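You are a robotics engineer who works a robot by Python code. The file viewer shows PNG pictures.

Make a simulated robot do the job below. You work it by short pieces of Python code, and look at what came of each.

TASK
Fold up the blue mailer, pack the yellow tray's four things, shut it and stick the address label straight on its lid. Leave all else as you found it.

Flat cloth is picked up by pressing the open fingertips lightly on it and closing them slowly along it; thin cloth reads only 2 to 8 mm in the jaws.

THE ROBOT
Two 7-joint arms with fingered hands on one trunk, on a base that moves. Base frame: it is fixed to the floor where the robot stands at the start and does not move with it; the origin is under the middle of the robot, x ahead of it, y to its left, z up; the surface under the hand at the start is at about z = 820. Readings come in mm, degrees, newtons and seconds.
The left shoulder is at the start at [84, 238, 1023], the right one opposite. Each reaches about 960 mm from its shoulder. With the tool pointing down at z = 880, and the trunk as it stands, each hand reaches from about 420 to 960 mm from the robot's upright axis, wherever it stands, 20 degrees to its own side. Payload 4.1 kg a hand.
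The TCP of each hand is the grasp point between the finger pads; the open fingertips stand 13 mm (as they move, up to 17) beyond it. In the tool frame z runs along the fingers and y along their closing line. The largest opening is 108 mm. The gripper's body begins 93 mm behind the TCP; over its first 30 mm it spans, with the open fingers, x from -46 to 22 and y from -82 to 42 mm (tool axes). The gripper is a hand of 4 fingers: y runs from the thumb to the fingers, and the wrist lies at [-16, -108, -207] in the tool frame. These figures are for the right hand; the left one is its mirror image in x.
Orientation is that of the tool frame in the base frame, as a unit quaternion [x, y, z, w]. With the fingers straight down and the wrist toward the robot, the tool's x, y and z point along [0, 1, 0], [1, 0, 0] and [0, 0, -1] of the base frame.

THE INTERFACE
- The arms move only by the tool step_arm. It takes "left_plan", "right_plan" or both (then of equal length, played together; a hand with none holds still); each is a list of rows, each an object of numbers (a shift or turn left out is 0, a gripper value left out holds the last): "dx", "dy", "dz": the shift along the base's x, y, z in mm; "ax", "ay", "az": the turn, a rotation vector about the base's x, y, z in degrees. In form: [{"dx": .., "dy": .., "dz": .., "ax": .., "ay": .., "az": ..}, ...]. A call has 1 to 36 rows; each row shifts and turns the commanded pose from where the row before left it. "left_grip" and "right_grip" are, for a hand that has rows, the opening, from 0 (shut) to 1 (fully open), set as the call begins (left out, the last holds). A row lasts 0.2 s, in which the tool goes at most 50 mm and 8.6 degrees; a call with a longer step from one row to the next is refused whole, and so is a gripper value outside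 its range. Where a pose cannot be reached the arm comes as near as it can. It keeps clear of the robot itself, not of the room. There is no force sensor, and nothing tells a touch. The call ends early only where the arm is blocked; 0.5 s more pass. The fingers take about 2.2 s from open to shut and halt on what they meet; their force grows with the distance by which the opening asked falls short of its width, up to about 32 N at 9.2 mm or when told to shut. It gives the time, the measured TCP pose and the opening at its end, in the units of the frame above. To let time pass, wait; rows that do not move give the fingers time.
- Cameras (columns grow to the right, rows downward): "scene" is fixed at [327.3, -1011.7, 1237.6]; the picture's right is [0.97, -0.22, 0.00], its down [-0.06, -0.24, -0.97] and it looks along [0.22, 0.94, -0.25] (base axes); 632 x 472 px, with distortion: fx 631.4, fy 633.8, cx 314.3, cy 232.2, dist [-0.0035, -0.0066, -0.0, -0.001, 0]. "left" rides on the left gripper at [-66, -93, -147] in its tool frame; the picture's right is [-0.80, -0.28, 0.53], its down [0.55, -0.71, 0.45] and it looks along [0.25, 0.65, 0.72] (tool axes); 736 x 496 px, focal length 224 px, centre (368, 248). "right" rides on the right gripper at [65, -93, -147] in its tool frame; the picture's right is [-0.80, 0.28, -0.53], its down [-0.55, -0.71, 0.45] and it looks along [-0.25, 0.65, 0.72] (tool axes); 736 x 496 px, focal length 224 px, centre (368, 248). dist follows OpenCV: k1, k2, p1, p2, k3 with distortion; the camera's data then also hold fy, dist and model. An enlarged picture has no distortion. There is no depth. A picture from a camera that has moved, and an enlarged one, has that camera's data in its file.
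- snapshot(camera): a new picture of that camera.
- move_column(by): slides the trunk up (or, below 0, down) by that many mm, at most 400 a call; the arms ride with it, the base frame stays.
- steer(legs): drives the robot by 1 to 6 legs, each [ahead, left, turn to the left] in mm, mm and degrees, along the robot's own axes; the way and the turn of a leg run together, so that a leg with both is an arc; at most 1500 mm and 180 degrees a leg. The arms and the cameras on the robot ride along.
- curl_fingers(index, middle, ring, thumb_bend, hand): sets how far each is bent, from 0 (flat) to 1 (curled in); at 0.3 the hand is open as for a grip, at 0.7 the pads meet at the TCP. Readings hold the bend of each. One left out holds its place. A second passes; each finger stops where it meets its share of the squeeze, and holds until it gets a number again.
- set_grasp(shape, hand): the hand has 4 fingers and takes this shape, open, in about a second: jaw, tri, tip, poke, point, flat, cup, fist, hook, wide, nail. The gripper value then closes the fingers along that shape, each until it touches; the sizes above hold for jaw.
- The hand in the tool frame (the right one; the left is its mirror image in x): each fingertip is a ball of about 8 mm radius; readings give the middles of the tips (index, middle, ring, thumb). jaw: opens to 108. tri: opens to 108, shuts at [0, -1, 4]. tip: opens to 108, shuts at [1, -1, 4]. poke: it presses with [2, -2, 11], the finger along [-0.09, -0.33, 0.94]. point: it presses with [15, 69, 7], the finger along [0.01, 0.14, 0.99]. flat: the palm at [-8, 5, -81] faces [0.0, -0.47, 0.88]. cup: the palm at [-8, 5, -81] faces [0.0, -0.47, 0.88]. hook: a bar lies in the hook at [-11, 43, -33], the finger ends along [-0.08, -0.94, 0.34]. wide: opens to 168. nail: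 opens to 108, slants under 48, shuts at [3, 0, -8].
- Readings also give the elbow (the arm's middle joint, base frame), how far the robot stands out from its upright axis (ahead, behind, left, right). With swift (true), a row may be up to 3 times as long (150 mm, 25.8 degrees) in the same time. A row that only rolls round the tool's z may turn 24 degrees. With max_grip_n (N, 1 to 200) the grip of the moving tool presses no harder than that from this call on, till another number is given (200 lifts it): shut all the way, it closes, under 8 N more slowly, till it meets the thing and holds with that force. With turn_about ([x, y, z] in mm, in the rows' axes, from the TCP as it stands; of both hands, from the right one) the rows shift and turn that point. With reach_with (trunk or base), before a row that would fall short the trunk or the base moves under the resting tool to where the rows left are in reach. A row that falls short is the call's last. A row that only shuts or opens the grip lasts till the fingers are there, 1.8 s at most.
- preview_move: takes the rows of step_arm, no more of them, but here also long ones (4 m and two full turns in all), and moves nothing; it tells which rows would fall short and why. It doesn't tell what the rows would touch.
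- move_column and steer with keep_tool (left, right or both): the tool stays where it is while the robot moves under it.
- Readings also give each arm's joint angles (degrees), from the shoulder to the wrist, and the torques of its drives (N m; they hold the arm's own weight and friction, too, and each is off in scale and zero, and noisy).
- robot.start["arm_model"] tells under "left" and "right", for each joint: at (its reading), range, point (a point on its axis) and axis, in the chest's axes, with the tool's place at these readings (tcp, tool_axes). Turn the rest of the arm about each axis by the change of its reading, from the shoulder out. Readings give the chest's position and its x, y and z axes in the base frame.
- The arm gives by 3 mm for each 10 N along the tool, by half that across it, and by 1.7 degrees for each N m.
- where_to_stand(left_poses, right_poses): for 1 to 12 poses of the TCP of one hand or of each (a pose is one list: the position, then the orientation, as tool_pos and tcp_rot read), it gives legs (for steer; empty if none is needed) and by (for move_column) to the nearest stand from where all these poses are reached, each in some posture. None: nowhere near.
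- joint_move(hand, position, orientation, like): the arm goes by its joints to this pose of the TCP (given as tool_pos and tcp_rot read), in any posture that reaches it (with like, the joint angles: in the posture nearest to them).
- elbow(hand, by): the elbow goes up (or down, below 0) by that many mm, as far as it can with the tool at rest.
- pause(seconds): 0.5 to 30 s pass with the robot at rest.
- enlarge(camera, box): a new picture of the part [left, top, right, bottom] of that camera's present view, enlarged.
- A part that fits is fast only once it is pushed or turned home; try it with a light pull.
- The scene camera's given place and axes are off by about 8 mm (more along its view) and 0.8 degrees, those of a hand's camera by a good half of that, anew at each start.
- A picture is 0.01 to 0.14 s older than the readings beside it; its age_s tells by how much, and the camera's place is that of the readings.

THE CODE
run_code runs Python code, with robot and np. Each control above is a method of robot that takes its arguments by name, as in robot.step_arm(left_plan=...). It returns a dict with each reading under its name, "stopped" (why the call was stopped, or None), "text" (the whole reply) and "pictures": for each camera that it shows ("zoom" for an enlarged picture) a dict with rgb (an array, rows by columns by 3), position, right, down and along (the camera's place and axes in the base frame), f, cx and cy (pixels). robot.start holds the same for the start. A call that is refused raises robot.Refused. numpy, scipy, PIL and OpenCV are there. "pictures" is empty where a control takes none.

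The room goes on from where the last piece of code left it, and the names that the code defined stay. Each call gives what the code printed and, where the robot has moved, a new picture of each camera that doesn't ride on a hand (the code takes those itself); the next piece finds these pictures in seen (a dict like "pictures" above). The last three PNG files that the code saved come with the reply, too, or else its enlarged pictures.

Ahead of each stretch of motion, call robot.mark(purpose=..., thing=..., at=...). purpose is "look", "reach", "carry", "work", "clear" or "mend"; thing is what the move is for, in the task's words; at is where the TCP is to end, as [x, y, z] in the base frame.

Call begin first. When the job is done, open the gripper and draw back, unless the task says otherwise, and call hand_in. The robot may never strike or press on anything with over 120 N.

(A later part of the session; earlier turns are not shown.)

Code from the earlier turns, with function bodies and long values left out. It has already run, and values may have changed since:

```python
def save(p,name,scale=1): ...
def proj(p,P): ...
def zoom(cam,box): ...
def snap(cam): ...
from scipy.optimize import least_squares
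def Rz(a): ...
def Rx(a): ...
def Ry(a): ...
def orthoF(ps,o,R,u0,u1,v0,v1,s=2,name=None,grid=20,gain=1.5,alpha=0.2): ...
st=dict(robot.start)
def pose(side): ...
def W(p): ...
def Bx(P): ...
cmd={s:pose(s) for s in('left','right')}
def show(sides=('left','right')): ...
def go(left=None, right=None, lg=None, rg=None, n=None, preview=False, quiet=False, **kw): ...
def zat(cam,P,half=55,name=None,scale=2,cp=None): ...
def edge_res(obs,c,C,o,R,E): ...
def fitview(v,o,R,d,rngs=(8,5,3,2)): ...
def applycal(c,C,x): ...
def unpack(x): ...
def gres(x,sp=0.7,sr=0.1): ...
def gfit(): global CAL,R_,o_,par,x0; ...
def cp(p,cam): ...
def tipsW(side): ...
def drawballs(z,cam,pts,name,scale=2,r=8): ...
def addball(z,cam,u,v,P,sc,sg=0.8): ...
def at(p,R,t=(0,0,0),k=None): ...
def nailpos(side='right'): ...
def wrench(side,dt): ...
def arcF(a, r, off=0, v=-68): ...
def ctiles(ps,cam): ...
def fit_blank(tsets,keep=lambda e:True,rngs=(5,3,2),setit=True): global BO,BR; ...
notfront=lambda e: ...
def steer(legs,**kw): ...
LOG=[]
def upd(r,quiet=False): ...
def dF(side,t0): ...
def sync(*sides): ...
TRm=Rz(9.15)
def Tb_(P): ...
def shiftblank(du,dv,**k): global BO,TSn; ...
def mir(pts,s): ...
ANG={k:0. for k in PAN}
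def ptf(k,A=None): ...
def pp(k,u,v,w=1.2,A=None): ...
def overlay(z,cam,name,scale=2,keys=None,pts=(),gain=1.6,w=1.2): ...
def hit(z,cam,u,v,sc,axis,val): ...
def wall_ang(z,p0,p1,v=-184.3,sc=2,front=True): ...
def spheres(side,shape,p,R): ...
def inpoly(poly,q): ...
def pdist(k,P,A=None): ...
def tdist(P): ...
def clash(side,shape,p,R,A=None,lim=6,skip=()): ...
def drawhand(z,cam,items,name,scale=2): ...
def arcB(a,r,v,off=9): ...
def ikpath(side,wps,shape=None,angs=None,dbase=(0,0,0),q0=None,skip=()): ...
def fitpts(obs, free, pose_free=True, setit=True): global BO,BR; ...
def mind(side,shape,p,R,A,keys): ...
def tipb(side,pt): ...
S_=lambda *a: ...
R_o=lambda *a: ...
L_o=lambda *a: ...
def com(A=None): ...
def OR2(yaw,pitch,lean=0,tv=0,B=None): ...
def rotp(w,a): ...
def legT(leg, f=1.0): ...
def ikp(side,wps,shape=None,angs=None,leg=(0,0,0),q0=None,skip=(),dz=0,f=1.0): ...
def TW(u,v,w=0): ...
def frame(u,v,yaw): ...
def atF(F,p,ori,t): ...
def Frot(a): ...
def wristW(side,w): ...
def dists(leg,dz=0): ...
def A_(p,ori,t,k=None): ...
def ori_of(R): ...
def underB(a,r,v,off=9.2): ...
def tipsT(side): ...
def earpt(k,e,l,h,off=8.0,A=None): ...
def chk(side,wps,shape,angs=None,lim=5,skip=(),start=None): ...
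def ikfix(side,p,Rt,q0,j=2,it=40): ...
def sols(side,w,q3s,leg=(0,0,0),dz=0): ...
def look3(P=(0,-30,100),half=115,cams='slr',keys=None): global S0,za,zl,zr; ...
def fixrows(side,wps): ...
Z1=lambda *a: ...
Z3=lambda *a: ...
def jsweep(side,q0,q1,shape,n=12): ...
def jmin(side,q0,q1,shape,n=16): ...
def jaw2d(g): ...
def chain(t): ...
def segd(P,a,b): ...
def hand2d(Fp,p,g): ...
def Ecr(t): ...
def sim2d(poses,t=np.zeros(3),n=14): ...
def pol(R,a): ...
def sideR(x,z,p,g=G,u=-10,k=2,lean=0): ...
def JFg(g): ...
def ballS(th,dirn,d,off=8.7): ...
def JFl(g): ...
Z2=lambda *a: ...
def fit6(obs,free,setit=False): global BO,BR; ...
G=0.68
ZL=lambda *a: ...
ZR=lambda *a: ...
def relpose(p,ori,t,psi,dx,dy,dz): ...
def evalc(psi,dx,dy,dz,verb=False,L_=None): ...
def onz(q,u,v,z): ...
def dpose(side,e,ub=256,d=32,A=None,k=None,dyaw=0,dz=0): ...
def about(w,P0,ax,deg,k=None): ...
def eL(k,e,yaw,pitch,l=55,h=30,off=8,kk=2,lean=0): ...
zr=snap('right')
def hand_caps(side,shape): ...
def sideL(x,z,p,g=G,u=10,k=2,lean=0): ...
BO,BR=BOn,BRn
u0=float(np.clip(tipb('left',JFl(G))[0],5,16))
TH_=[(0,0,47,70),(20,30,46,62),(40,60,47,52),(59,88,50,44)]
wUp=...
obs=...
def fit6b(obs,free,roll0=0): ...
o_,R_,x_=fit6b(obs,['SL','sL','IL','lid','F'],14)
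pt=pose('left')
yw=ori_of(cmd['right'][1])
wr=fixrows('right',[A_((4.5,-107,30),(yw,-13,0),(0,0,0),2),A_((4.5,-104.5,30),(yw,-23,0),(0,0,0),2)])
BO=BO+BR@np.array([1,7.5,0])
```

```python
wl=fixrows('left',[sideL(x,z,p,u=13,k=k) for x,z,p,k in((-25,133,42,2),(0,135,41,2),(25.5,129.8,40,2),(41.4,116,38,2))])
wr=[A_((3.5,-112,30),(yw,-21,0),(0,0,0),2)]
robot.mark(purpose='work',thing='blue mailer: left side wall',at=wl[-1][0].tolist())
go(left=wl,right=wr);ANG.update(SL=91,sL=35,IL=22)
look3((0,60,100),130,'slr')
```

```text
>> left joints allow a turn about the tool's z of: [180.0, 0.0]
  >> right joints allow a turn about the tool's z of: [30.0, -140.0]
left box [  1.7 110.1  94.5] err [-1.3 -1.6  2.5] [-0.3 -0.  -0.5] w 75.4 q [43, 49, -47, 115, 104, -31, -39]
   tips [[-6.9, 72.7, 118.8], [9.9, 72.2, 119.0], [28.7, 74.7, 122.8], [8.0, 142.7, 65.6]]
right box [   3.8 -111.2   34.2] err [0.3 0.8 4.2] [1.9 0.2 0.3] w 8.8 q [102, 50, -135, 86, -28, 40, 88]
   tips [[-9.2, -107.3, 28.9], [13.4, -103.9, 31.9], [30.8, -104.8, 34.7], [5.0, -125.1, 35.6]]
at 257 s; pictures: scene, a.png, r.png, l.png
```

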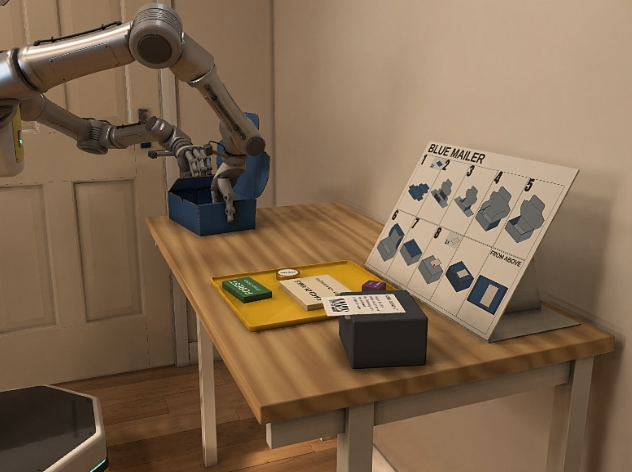

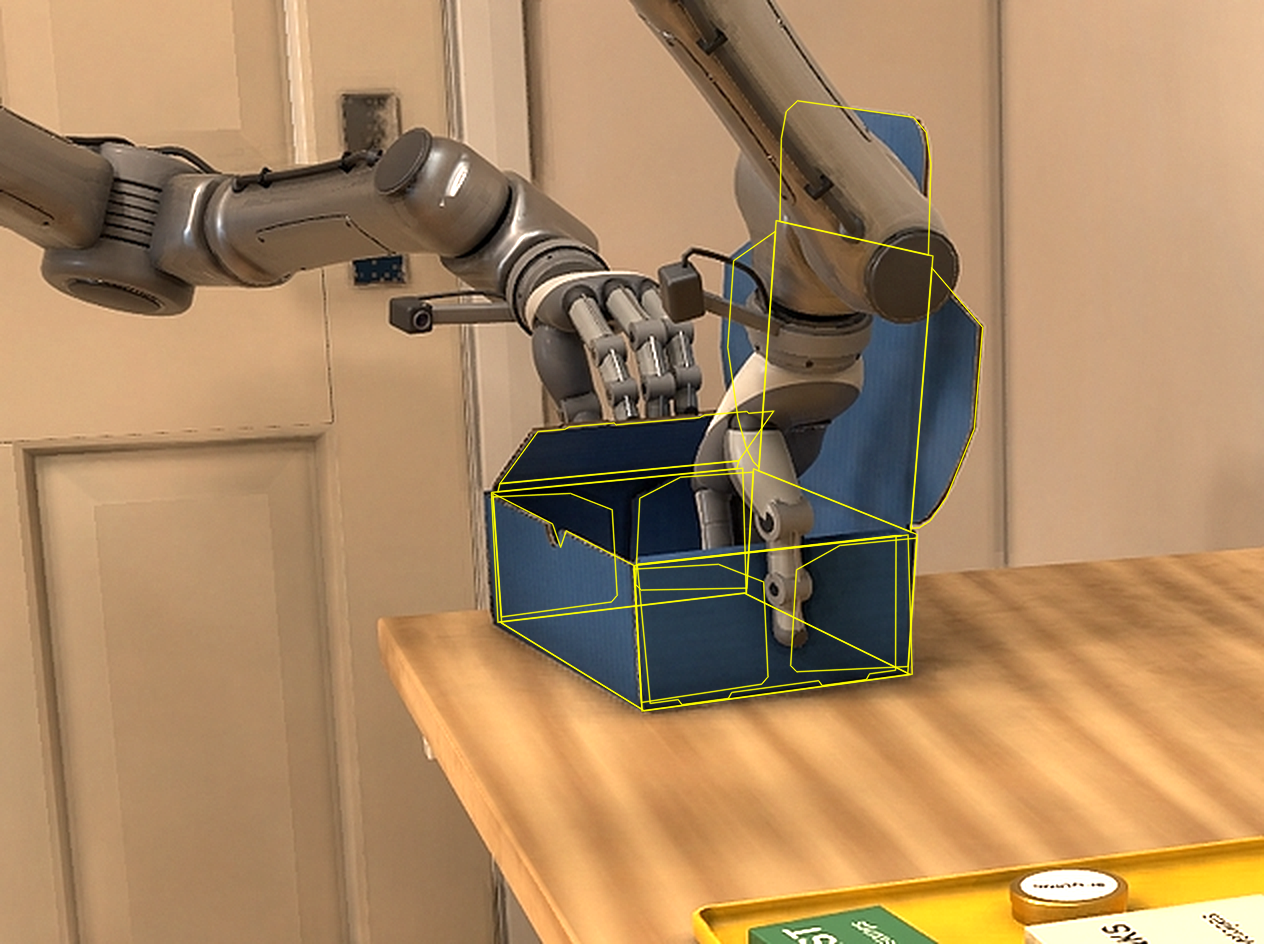

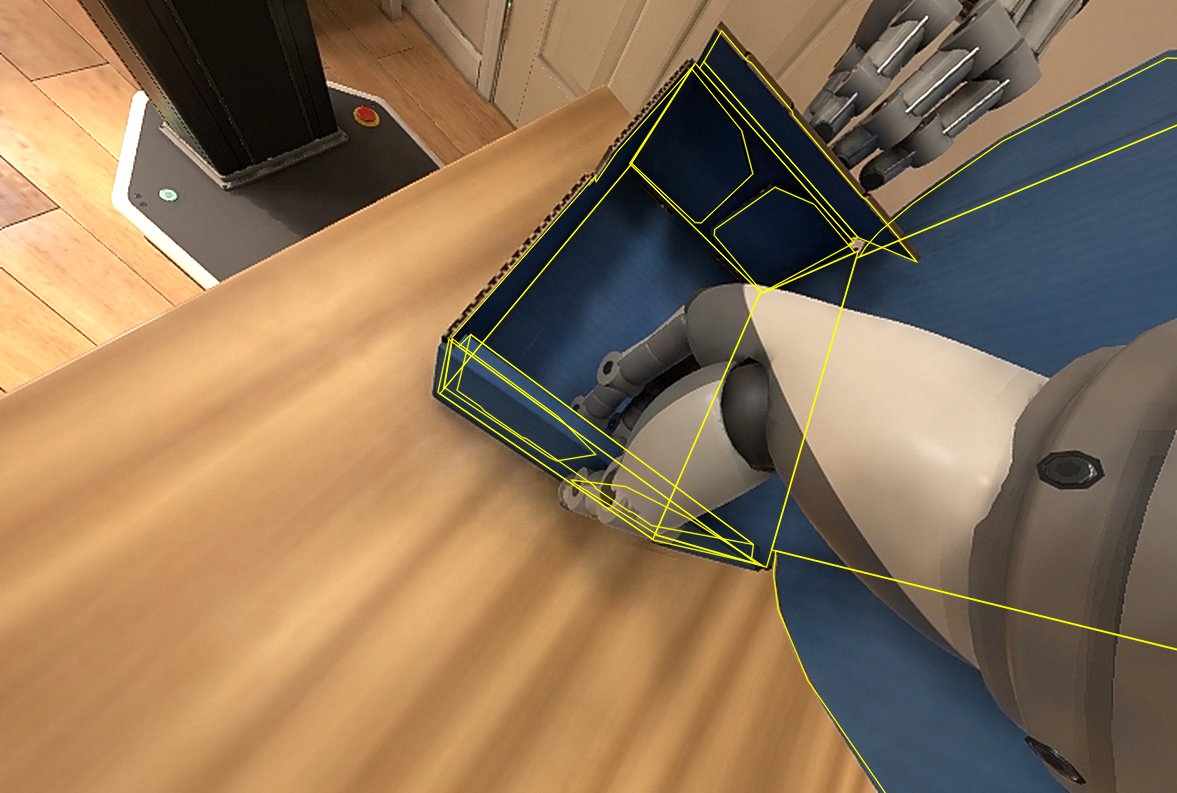

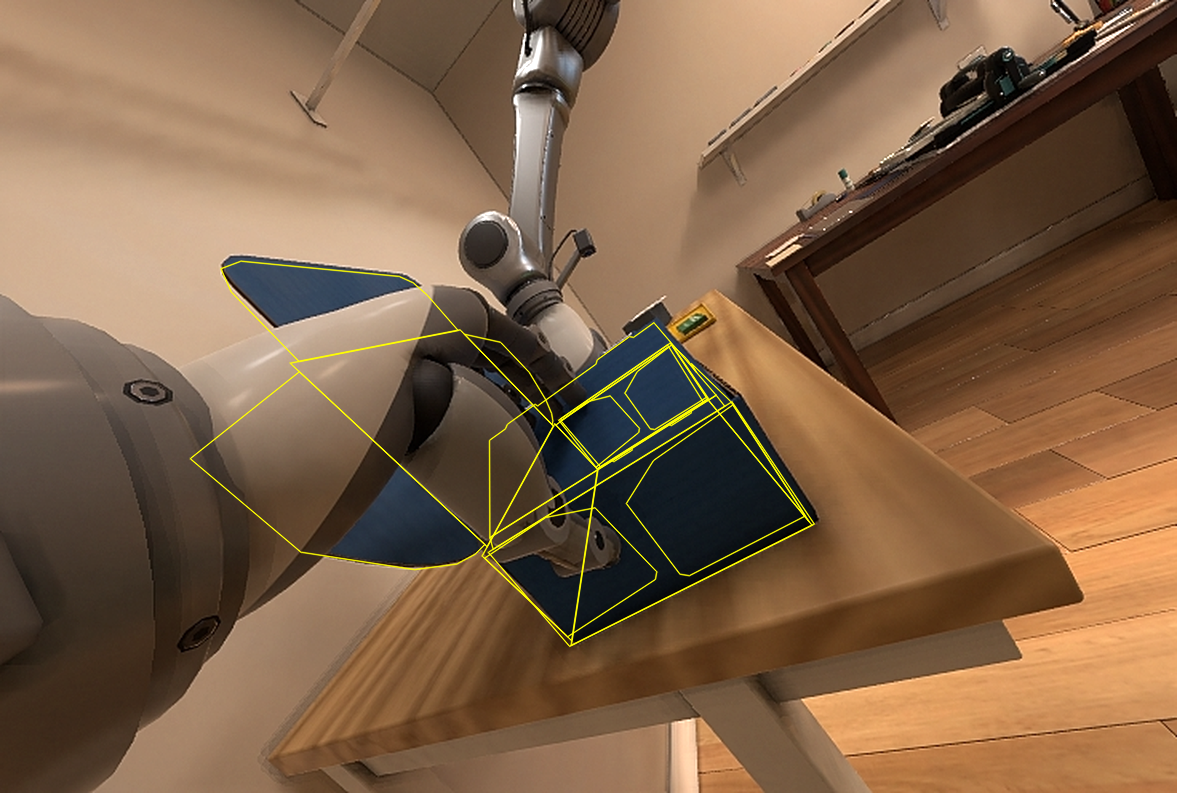

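```python
w1=[sideL(49,100,36,u=12),sideL(51,88,34,u=12)]
w2=[sideL(50.5,73,28,0.49,12,4),sideL(45,49,12,0.38,11,4)]
w3=[sideL(29,32,-2,0.21,11,4),sideL(15,37,12,0.067,11,5)]
for w,g in zip(w2+w3,(0.49,0.38,0.21,0.067)): print(Bx(w[0]).round(1),'thumb',(Bx(w[0]+w[1]@np.array([2,-9-52*g,2.5]))).round(1))
go(left=w1+w2+w3,preview=True)
robot.mark(purpose='work',thing='blue mailer: left inner wall',at=w3[-1][0].tolist())
go(left=w1);go(left=w2,lg=0.38,max_grip_n=15);show(('right',));ANG.update(SL=90,sL=85,IL=53)
look3((0,60,100),130,'slr')
```

```text
[ 2.  97.4 60.6] thumb [  4.  126.6  42.2]
[ 1.  99.4 47.1] thumb [  3.  127.   38.6]
[  1.  106.   36.7] thumb [  3.  126.   34.9]
[  1.  113.1  38.5] thumb [  3.  124.8  33.5]
every row is in reach
left fingertips at the last pose, as now bent (base frame): [[389.0, 759.0, 867.0], [405.0, 763.0, 867.0], [422.0, 770.0, 871.0], [375.0, 845.0, 849.0]]
  >> left joints allow a turn about the tool's z of: [180.0, 0.0]
left box [  0.7 101.2  70. ] err [-1.3 -2.6  3.3] [-0.  -0.  -0.3] w 75.7 q [45, 48, -52, 114, 97, -30, -33]
   tips [[-7.5, 61.8, 91.5], [10.6, 60.2, 92.0], [27.8, 63.8, 95.6], [7.0, 135.8, 43.6]]
  >> left joints allow a turn about the tool's z of: [180.0, -110.0]
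left box [-0.9 97.6 50.7] err [-1.9 -1.7  3.6] [ 0.2 -0.1 -0.2] w 45.0 q [57, 46, -63, 114, 77, -44, -9]
   tips [[-10.4, 66.5, 53.0], [9.1, 64.0, 54.2], [25.6, 64.0, 57.5], [1.2, 122.4, 42.8]]
right box [   3.3 -111.1   34.3] err [-0.2  0.9  4.3] [1.9 0.  0.5] w 9.6 q [102, 50, -135, 86, -28, 40, 88]
   tips [[-7.1, -105.6, 29.4], [12.8, -103.8, 32.0], [30.3, -104.7, 34.9], [5.0, -125.3, 35.4]]
at 261 s; pictures: scene, a.png, r.png, l.png
```

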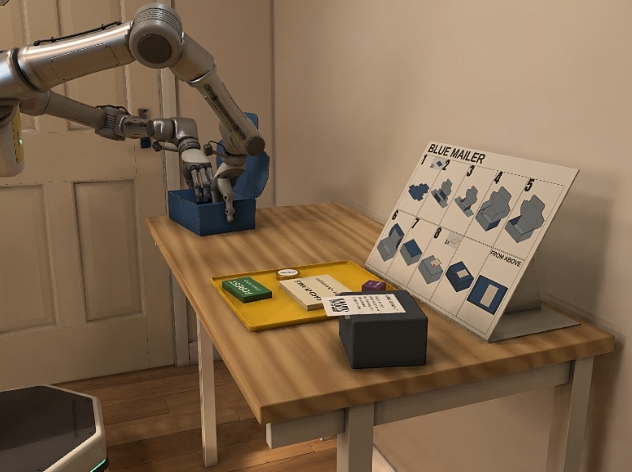

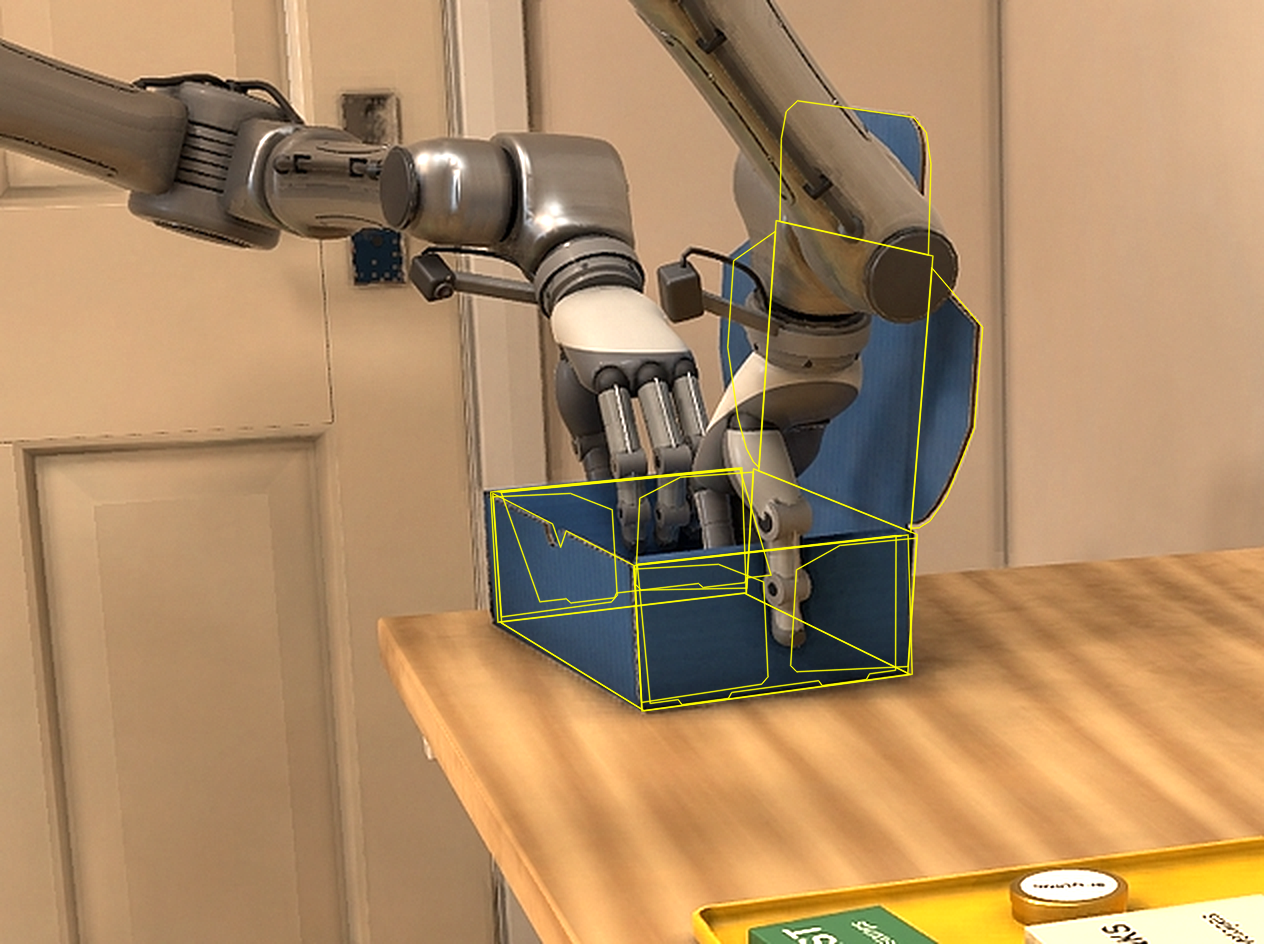

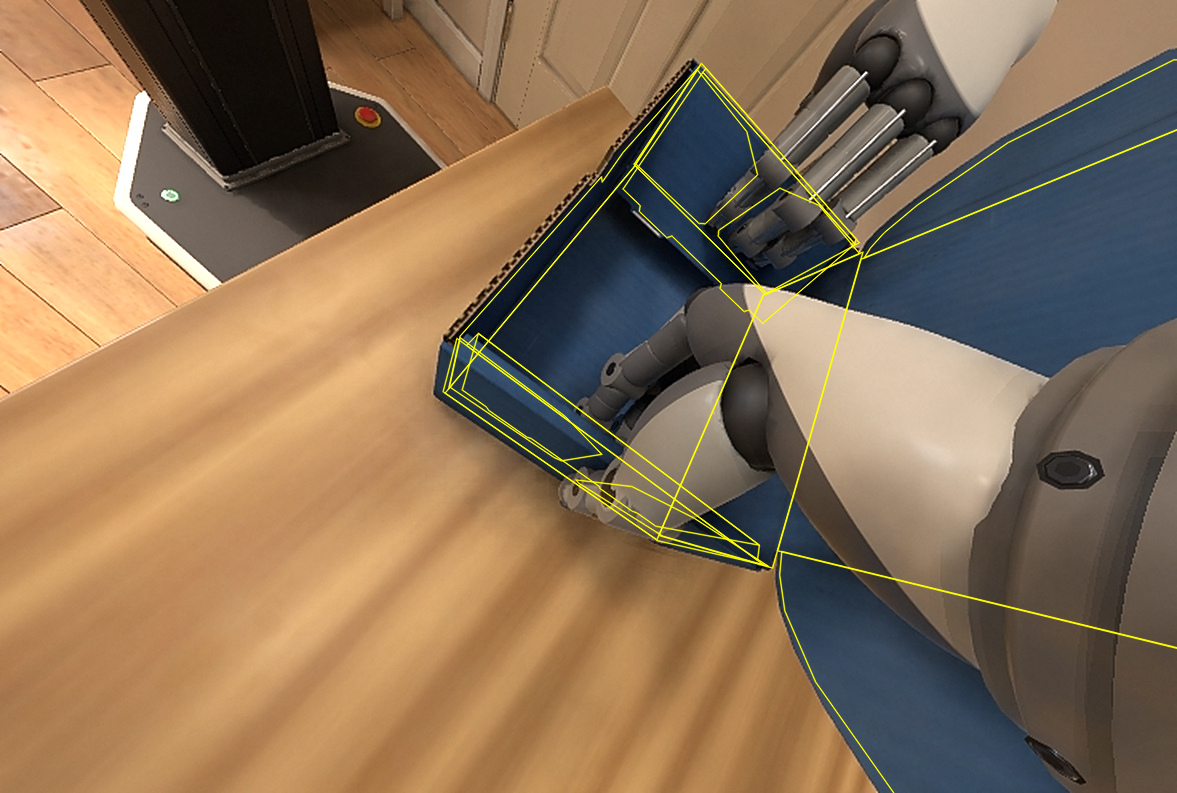

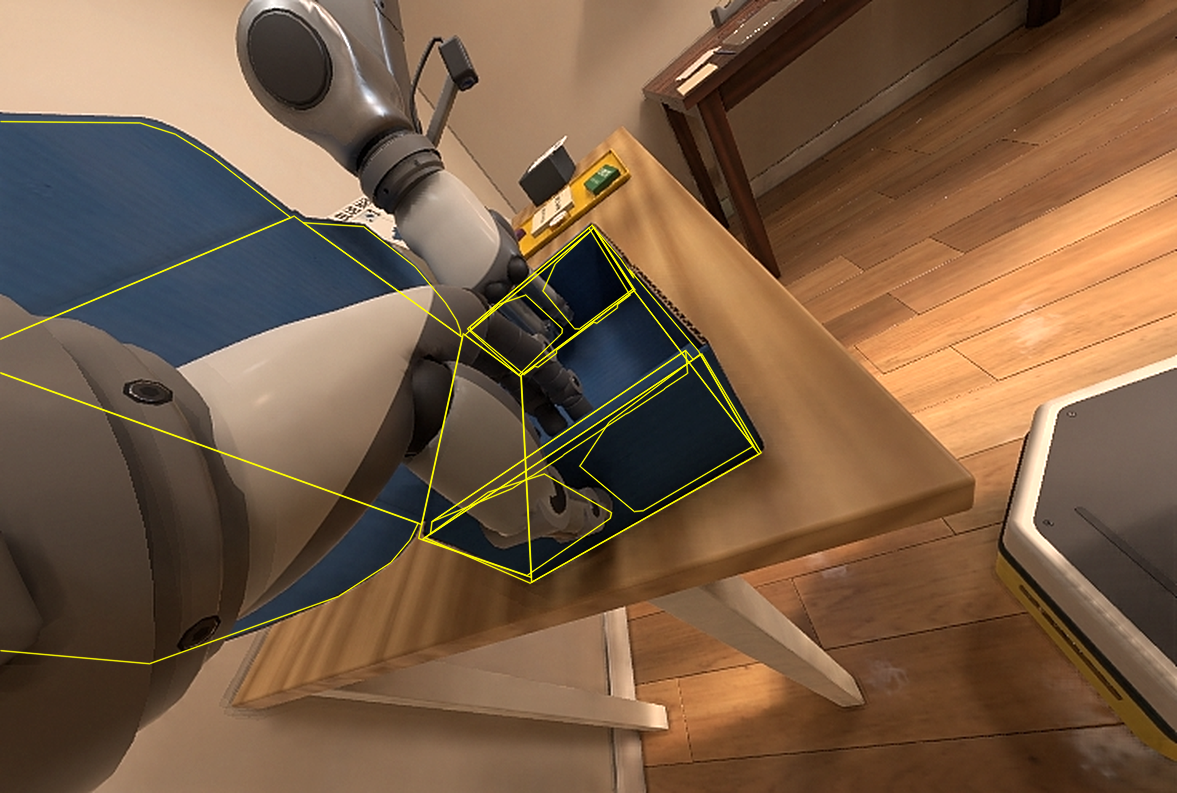

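```python
w3=[sideL(28,30,-2,0.21,10,5),sideL(14,35,12,0.067,10,5)]
go(left=w3,lg=0.0,max_grip_n=30);show(('right',));ANG.update(SL=90,sL=92,IL=87)
look3((0,60,100),130,'slr')
zR2=zat('right',W((-30,108,10)),half=60,cp=zr);overlay(zR2,'right','r.png',scale=1.6,gain=3.0,keys=[])
```

```text
>> left joints allow a turn about the tool's z of: [180.0, -110.0]
left box [ -1.1 113.8  38. ] err [-1.1 -0.3  1.5] [ 0.2 -0.1 -0.3] w 23.2 q [56, 48, -64, 115, 78, -43, -10]
   tips [[-10.2, 95.7, 37.8], [9.2, 96.6, 39.4], [25.9, 94.8, 42.8], [-1.6, 123.8, 36.0]]
right box [   3.4 -109.8   35.9] err [-0.1  2.2  5.9] [1.8 0.3 0.6] w 9.4 q [103, 50, -135, 86, -28, 40, 89]
   tips [[-5.8, -104.5, 31.0], [14.8, -101.7, 34.4], [29.4, -102.5, 35.6], [5.2, -123.9, 37.0]]
at 263 s; pictures: scene, a.png, l.png, r.png
```

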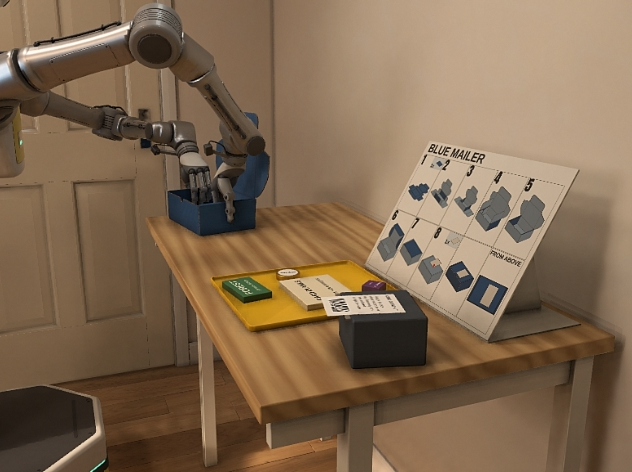

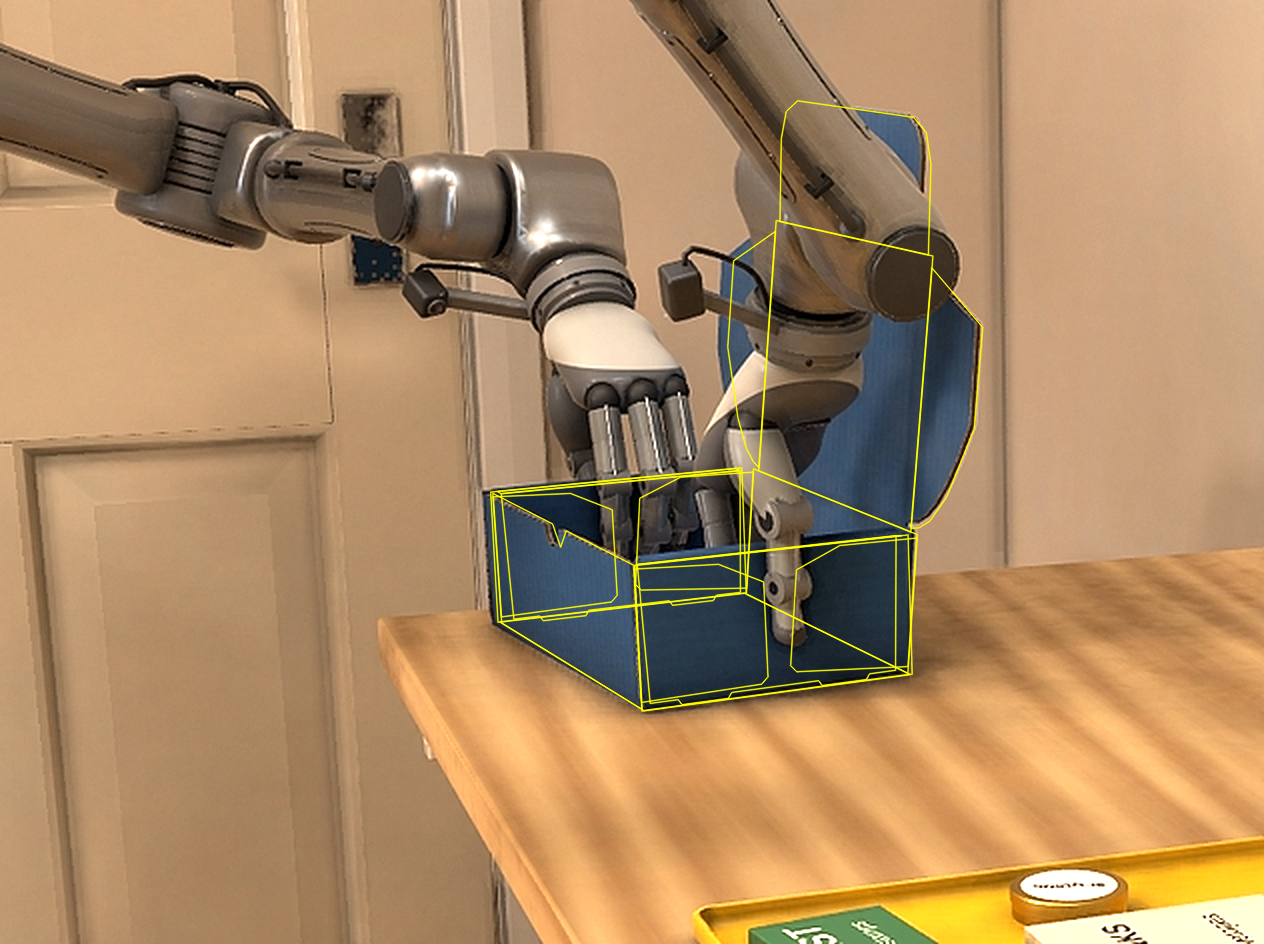

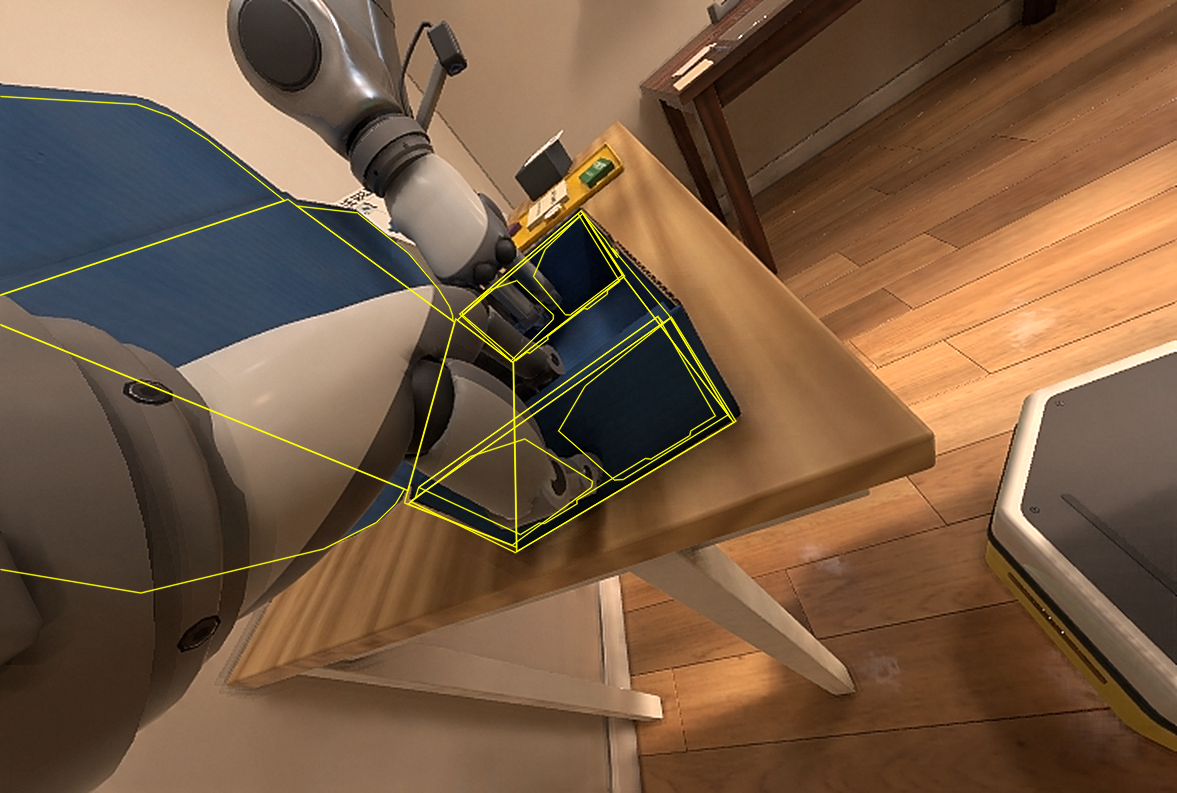

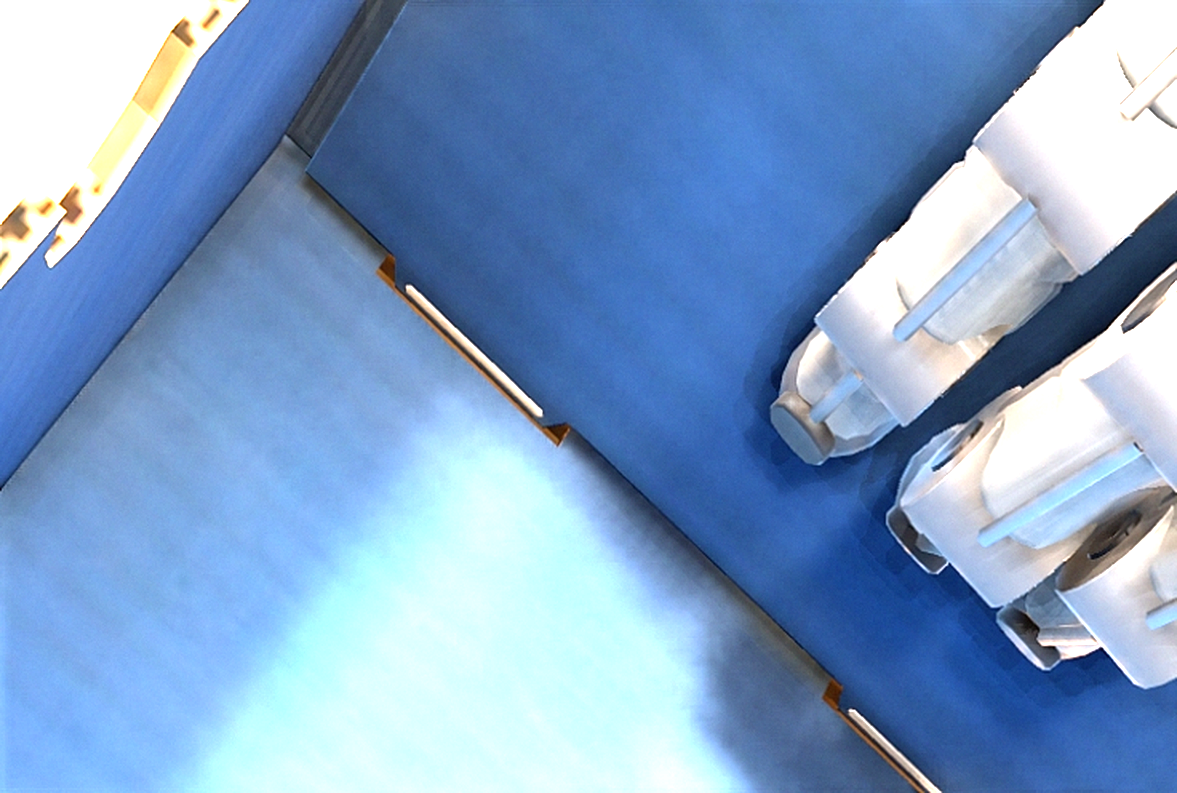

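```python
w=[A_((0,114,29),(-90,-4,0),(0,0,0),4)]
r=go(left=w);show(('right',));print([l for l in r['text'].split('\n') if not l.startswith(('left_','right_','chest','clock','stands','robot x','trunk'))])
zr=snap('right');zR2=zat('right',W((-30,108,10)),half=60,cp=zr);overlay(zR2,'right','r.png',scale=1.6,gain=3.0,keys=[])
zl=snap('left');zL2=zat('left',W((-30,-108,10)),half=40,cp=zl);overlay(zL2,'left','l.png',scale=1.6,gain=3.5,keys=[])
z=zat('left',W((-50,112,75)),half=70,cp=zl);overlay(z,'left','a.png',scale=1.6,gain=2.5,keys=[])
```

```text
>> left joints allow a turn about the tool's z of: [180.0, -150.0]
left box [ -1.1 112.2  38.3] err [-1.1 -1.8  9.3] [-0.1 -0.2 -0.3] w 13.7 q [65, 43, -69, 112, 76, -57, -2]
   tips [[-9.3, 101.4, 33.8], [9.0, 99.4, 36.6], [26.0, 100.5, 38.8], [-1.9, 120.1, 37.8]]
right box [   3.5 -110.6   34.8] err [-0.   1.4  4.8] [1.8 0.3 0.6] w 10.1 q [103, 50, -135, 85, -28, 41, 88]
   tips [[-5.0, -105.2, 30.5], [14.9, -102.6, 33.3], [30.6, -103.4, 34.8], [5.2, -124.8, 35.9]]
["left joints allow a turn about the tool's z of: [180.0, -150.0]"]
at 265 s; pictures: scene, r.png, l.png, a.png
```

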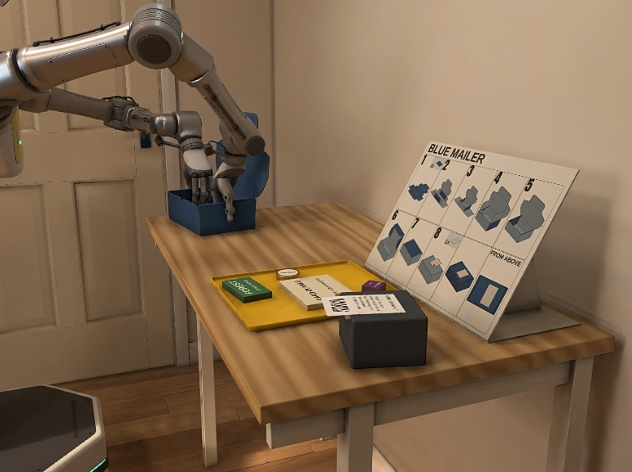

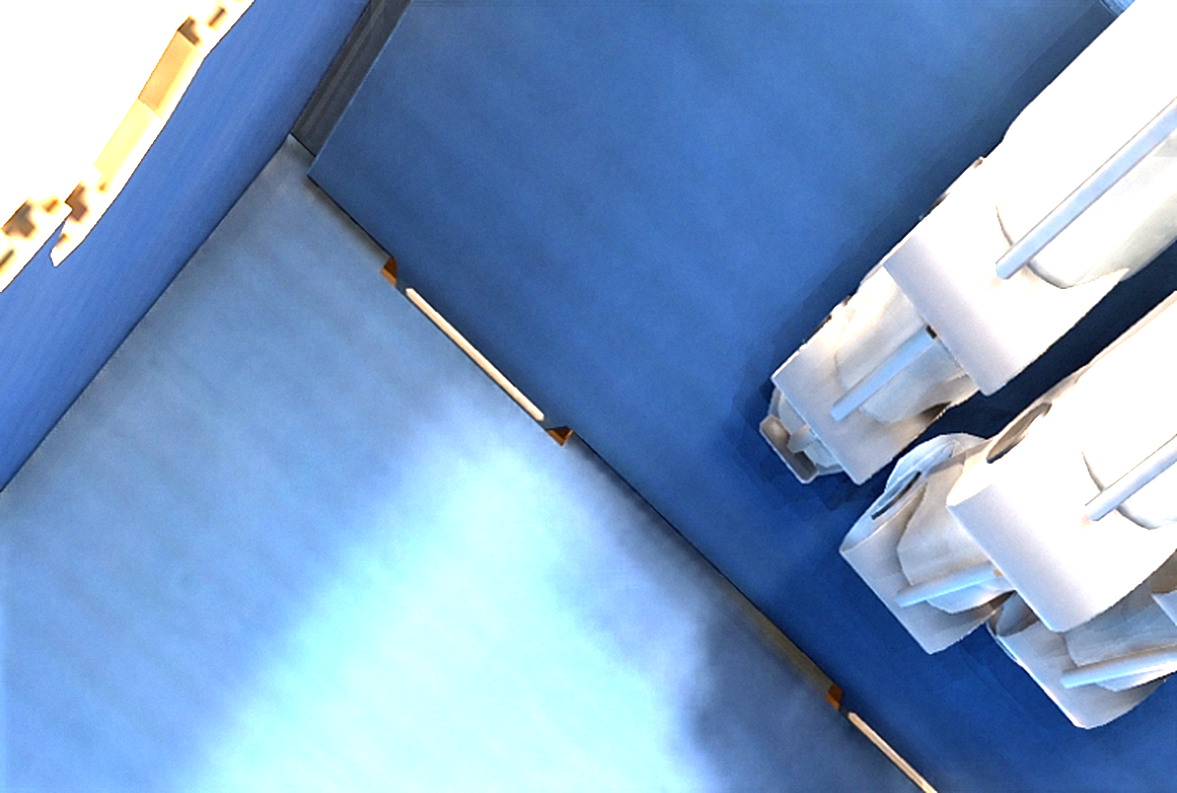

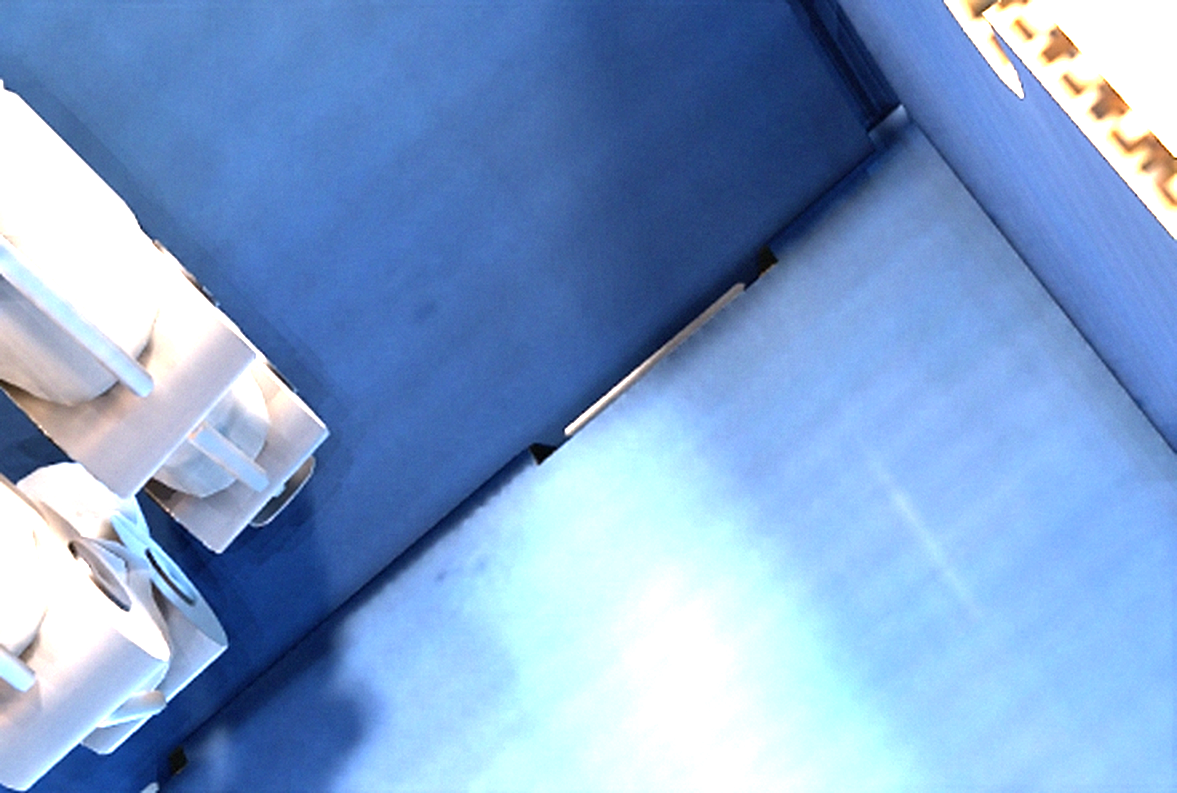

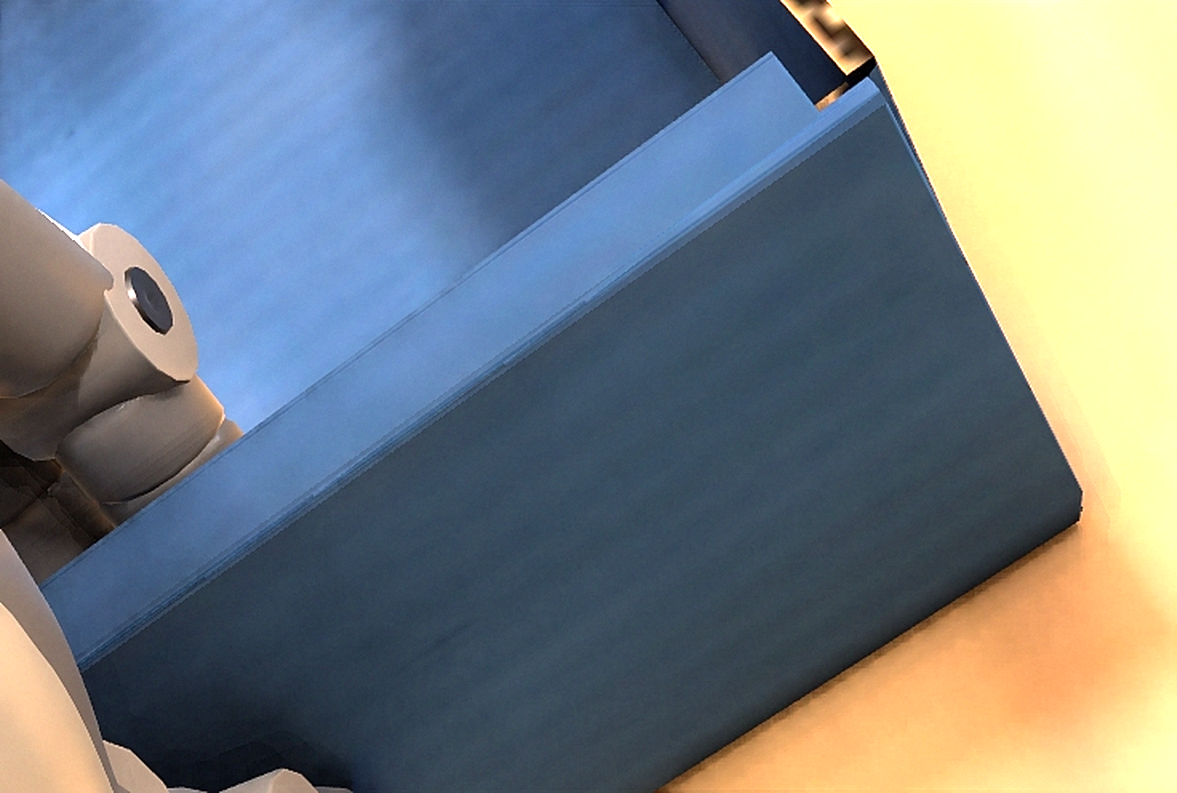

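```python
print(set().union(*[set(l) for l in LOG])-set(st))
print('box in table',Tb_(BO),np.degrees(np.arctan2(BR[1,0],BR[0,0]))-9.15,'base',Tb_(np.r_[st['robot x, y, heading'][:2],0]).round(),st['robot x, y, heading'])
S0=snap('scene')
zT=zoom('scene',[195,235,425,407]);save(zT,'a.png',2)
qT=cp(zT,'scene')
im=orthoF([qT],TW(0,0,15),TRm,-180,260,-640,-250,s=2.4,name='l.png',grid=20,gain=1.3)
```

```text
set()
box in table [-30.46747475 171.00164432   0.        ] 9.11985461173409 base [-619.  264. -820.] [-178.0, 695.2, 9.5]
at 265 s; pictures: a.png, l.png
```

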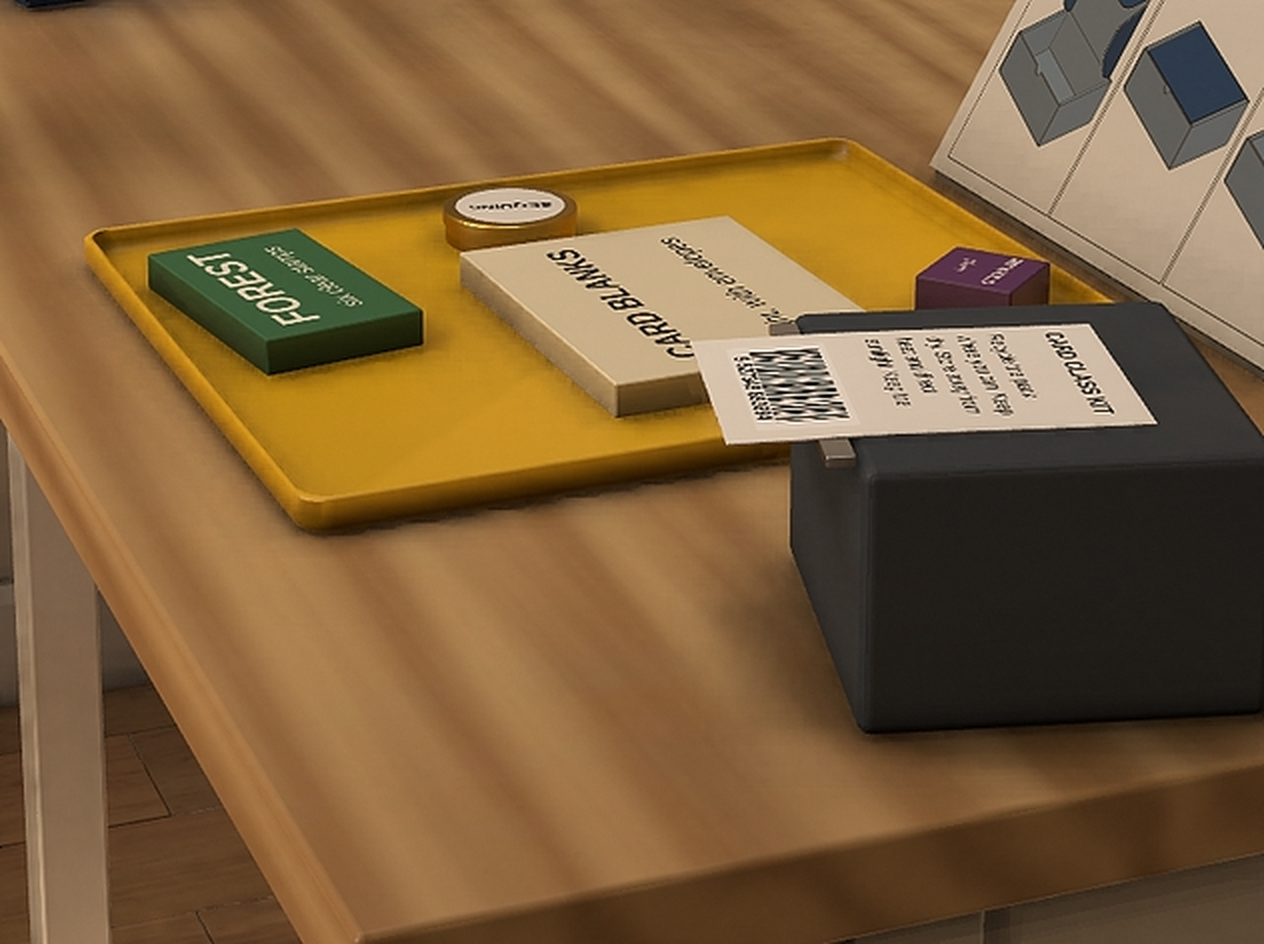

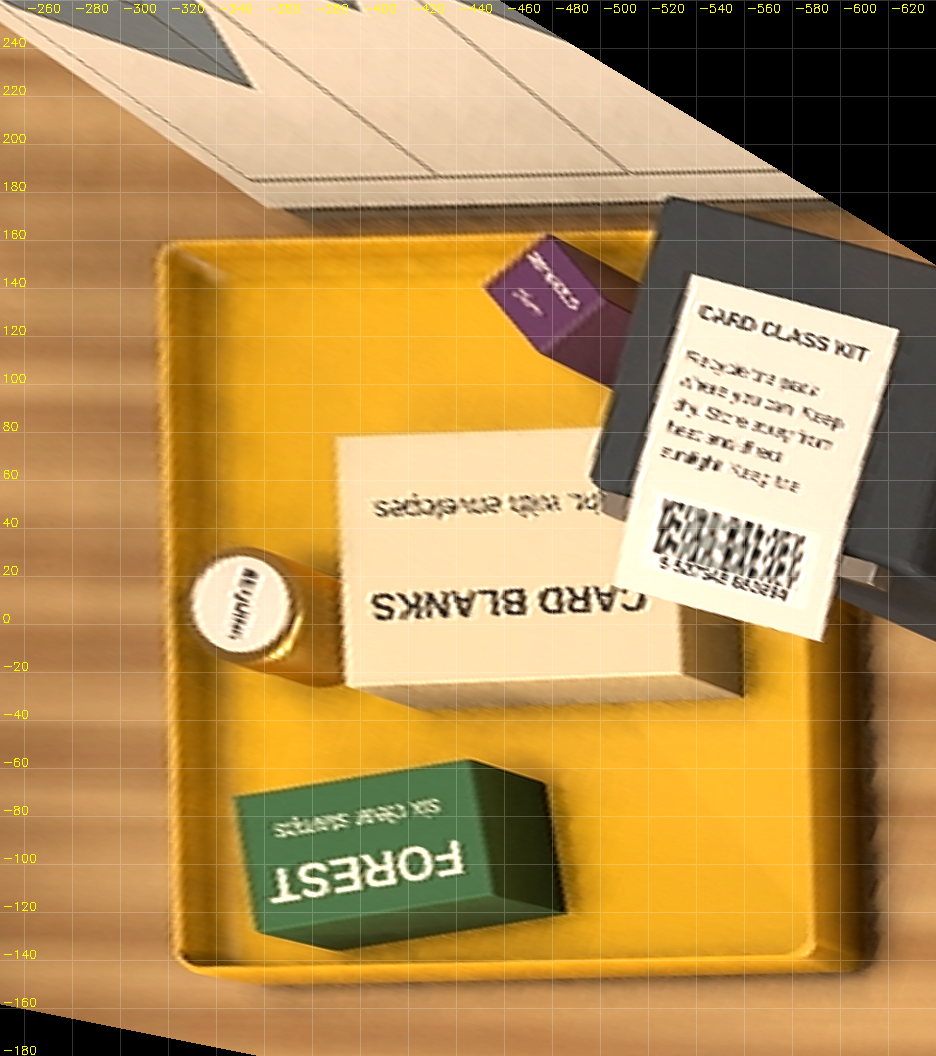

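```python
yr=ori_of(cmd['right'][1])
wl=[A_((0,113.5,37),(-90,-3,0),(0,0,0),2),A_((0,113.5,52),(-90,-2,0),(0,0,0),2)]
wr=[A_((3.5,-114.5,35),(yr,-8,0),(0,0,0),2),A_((3.5,-116.5,50),(yr,-2,0),(0,0,0),2)]
go(left=wl,right=wr,preview=True)
robot.mark(purpose='carry',thing='blue mailer',at=TW(-10,-250,36).tolist())
go(left=wl,right=wr)
S0=snap('scene');za=zat('scene',W((0,0,60)),half=90);overlay(za,'scene','a.png',scale=2.0,keys=['base','F','SR'])
```

```text
every row is in reach
left fingertips at the last pose, as now bent (base frame): [[378.0, 791.0, 871.0], [395.0, 795.0, 873.0], [411.0, 800.0, 876.0], [378.0, 811.0, 874.0]]
right fingertips at the last pose, as now bent (base frame): [[447.0, 593.0, 873.0], [465.0, 600.0, 876.0], [481.0, 605.0, 877.0], [462.0, 577.0, 873.0]]
  >> left joints allow a turn about the tool's z of: [180.0, -150.0]
  >> right joints allow a turn about the tool's z of: [230.0, -360.0]
left box [ -1.8 112.9  54.2] err [-1.8 -0.6  2.2] [ 0.2  0.  -0.4] w 12.0 q [65, 45, -67, 114, 77, -56, -2]
   tips [[-9.4, 101.3, 50.2], [8.4, 99.6, 51.1], [24.8, 99.1, 55.2], [-2.7, 119.5, 53.2]]
right box [   3.7 -114.7   55.2] err [0.2 1.8 5.2] [ 0.6 -0.1  0.9] w 7.2 q [92, 60, -121, 82, -20, 50, 75]
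   tips [[-5.4, -107.2, 52.9], [13.7, -106.1, 55.6], [30.2, -105.6, 55.8], [3.3, -125.6, 52.7]]
at 267 s; pictures: scene, a.png
```

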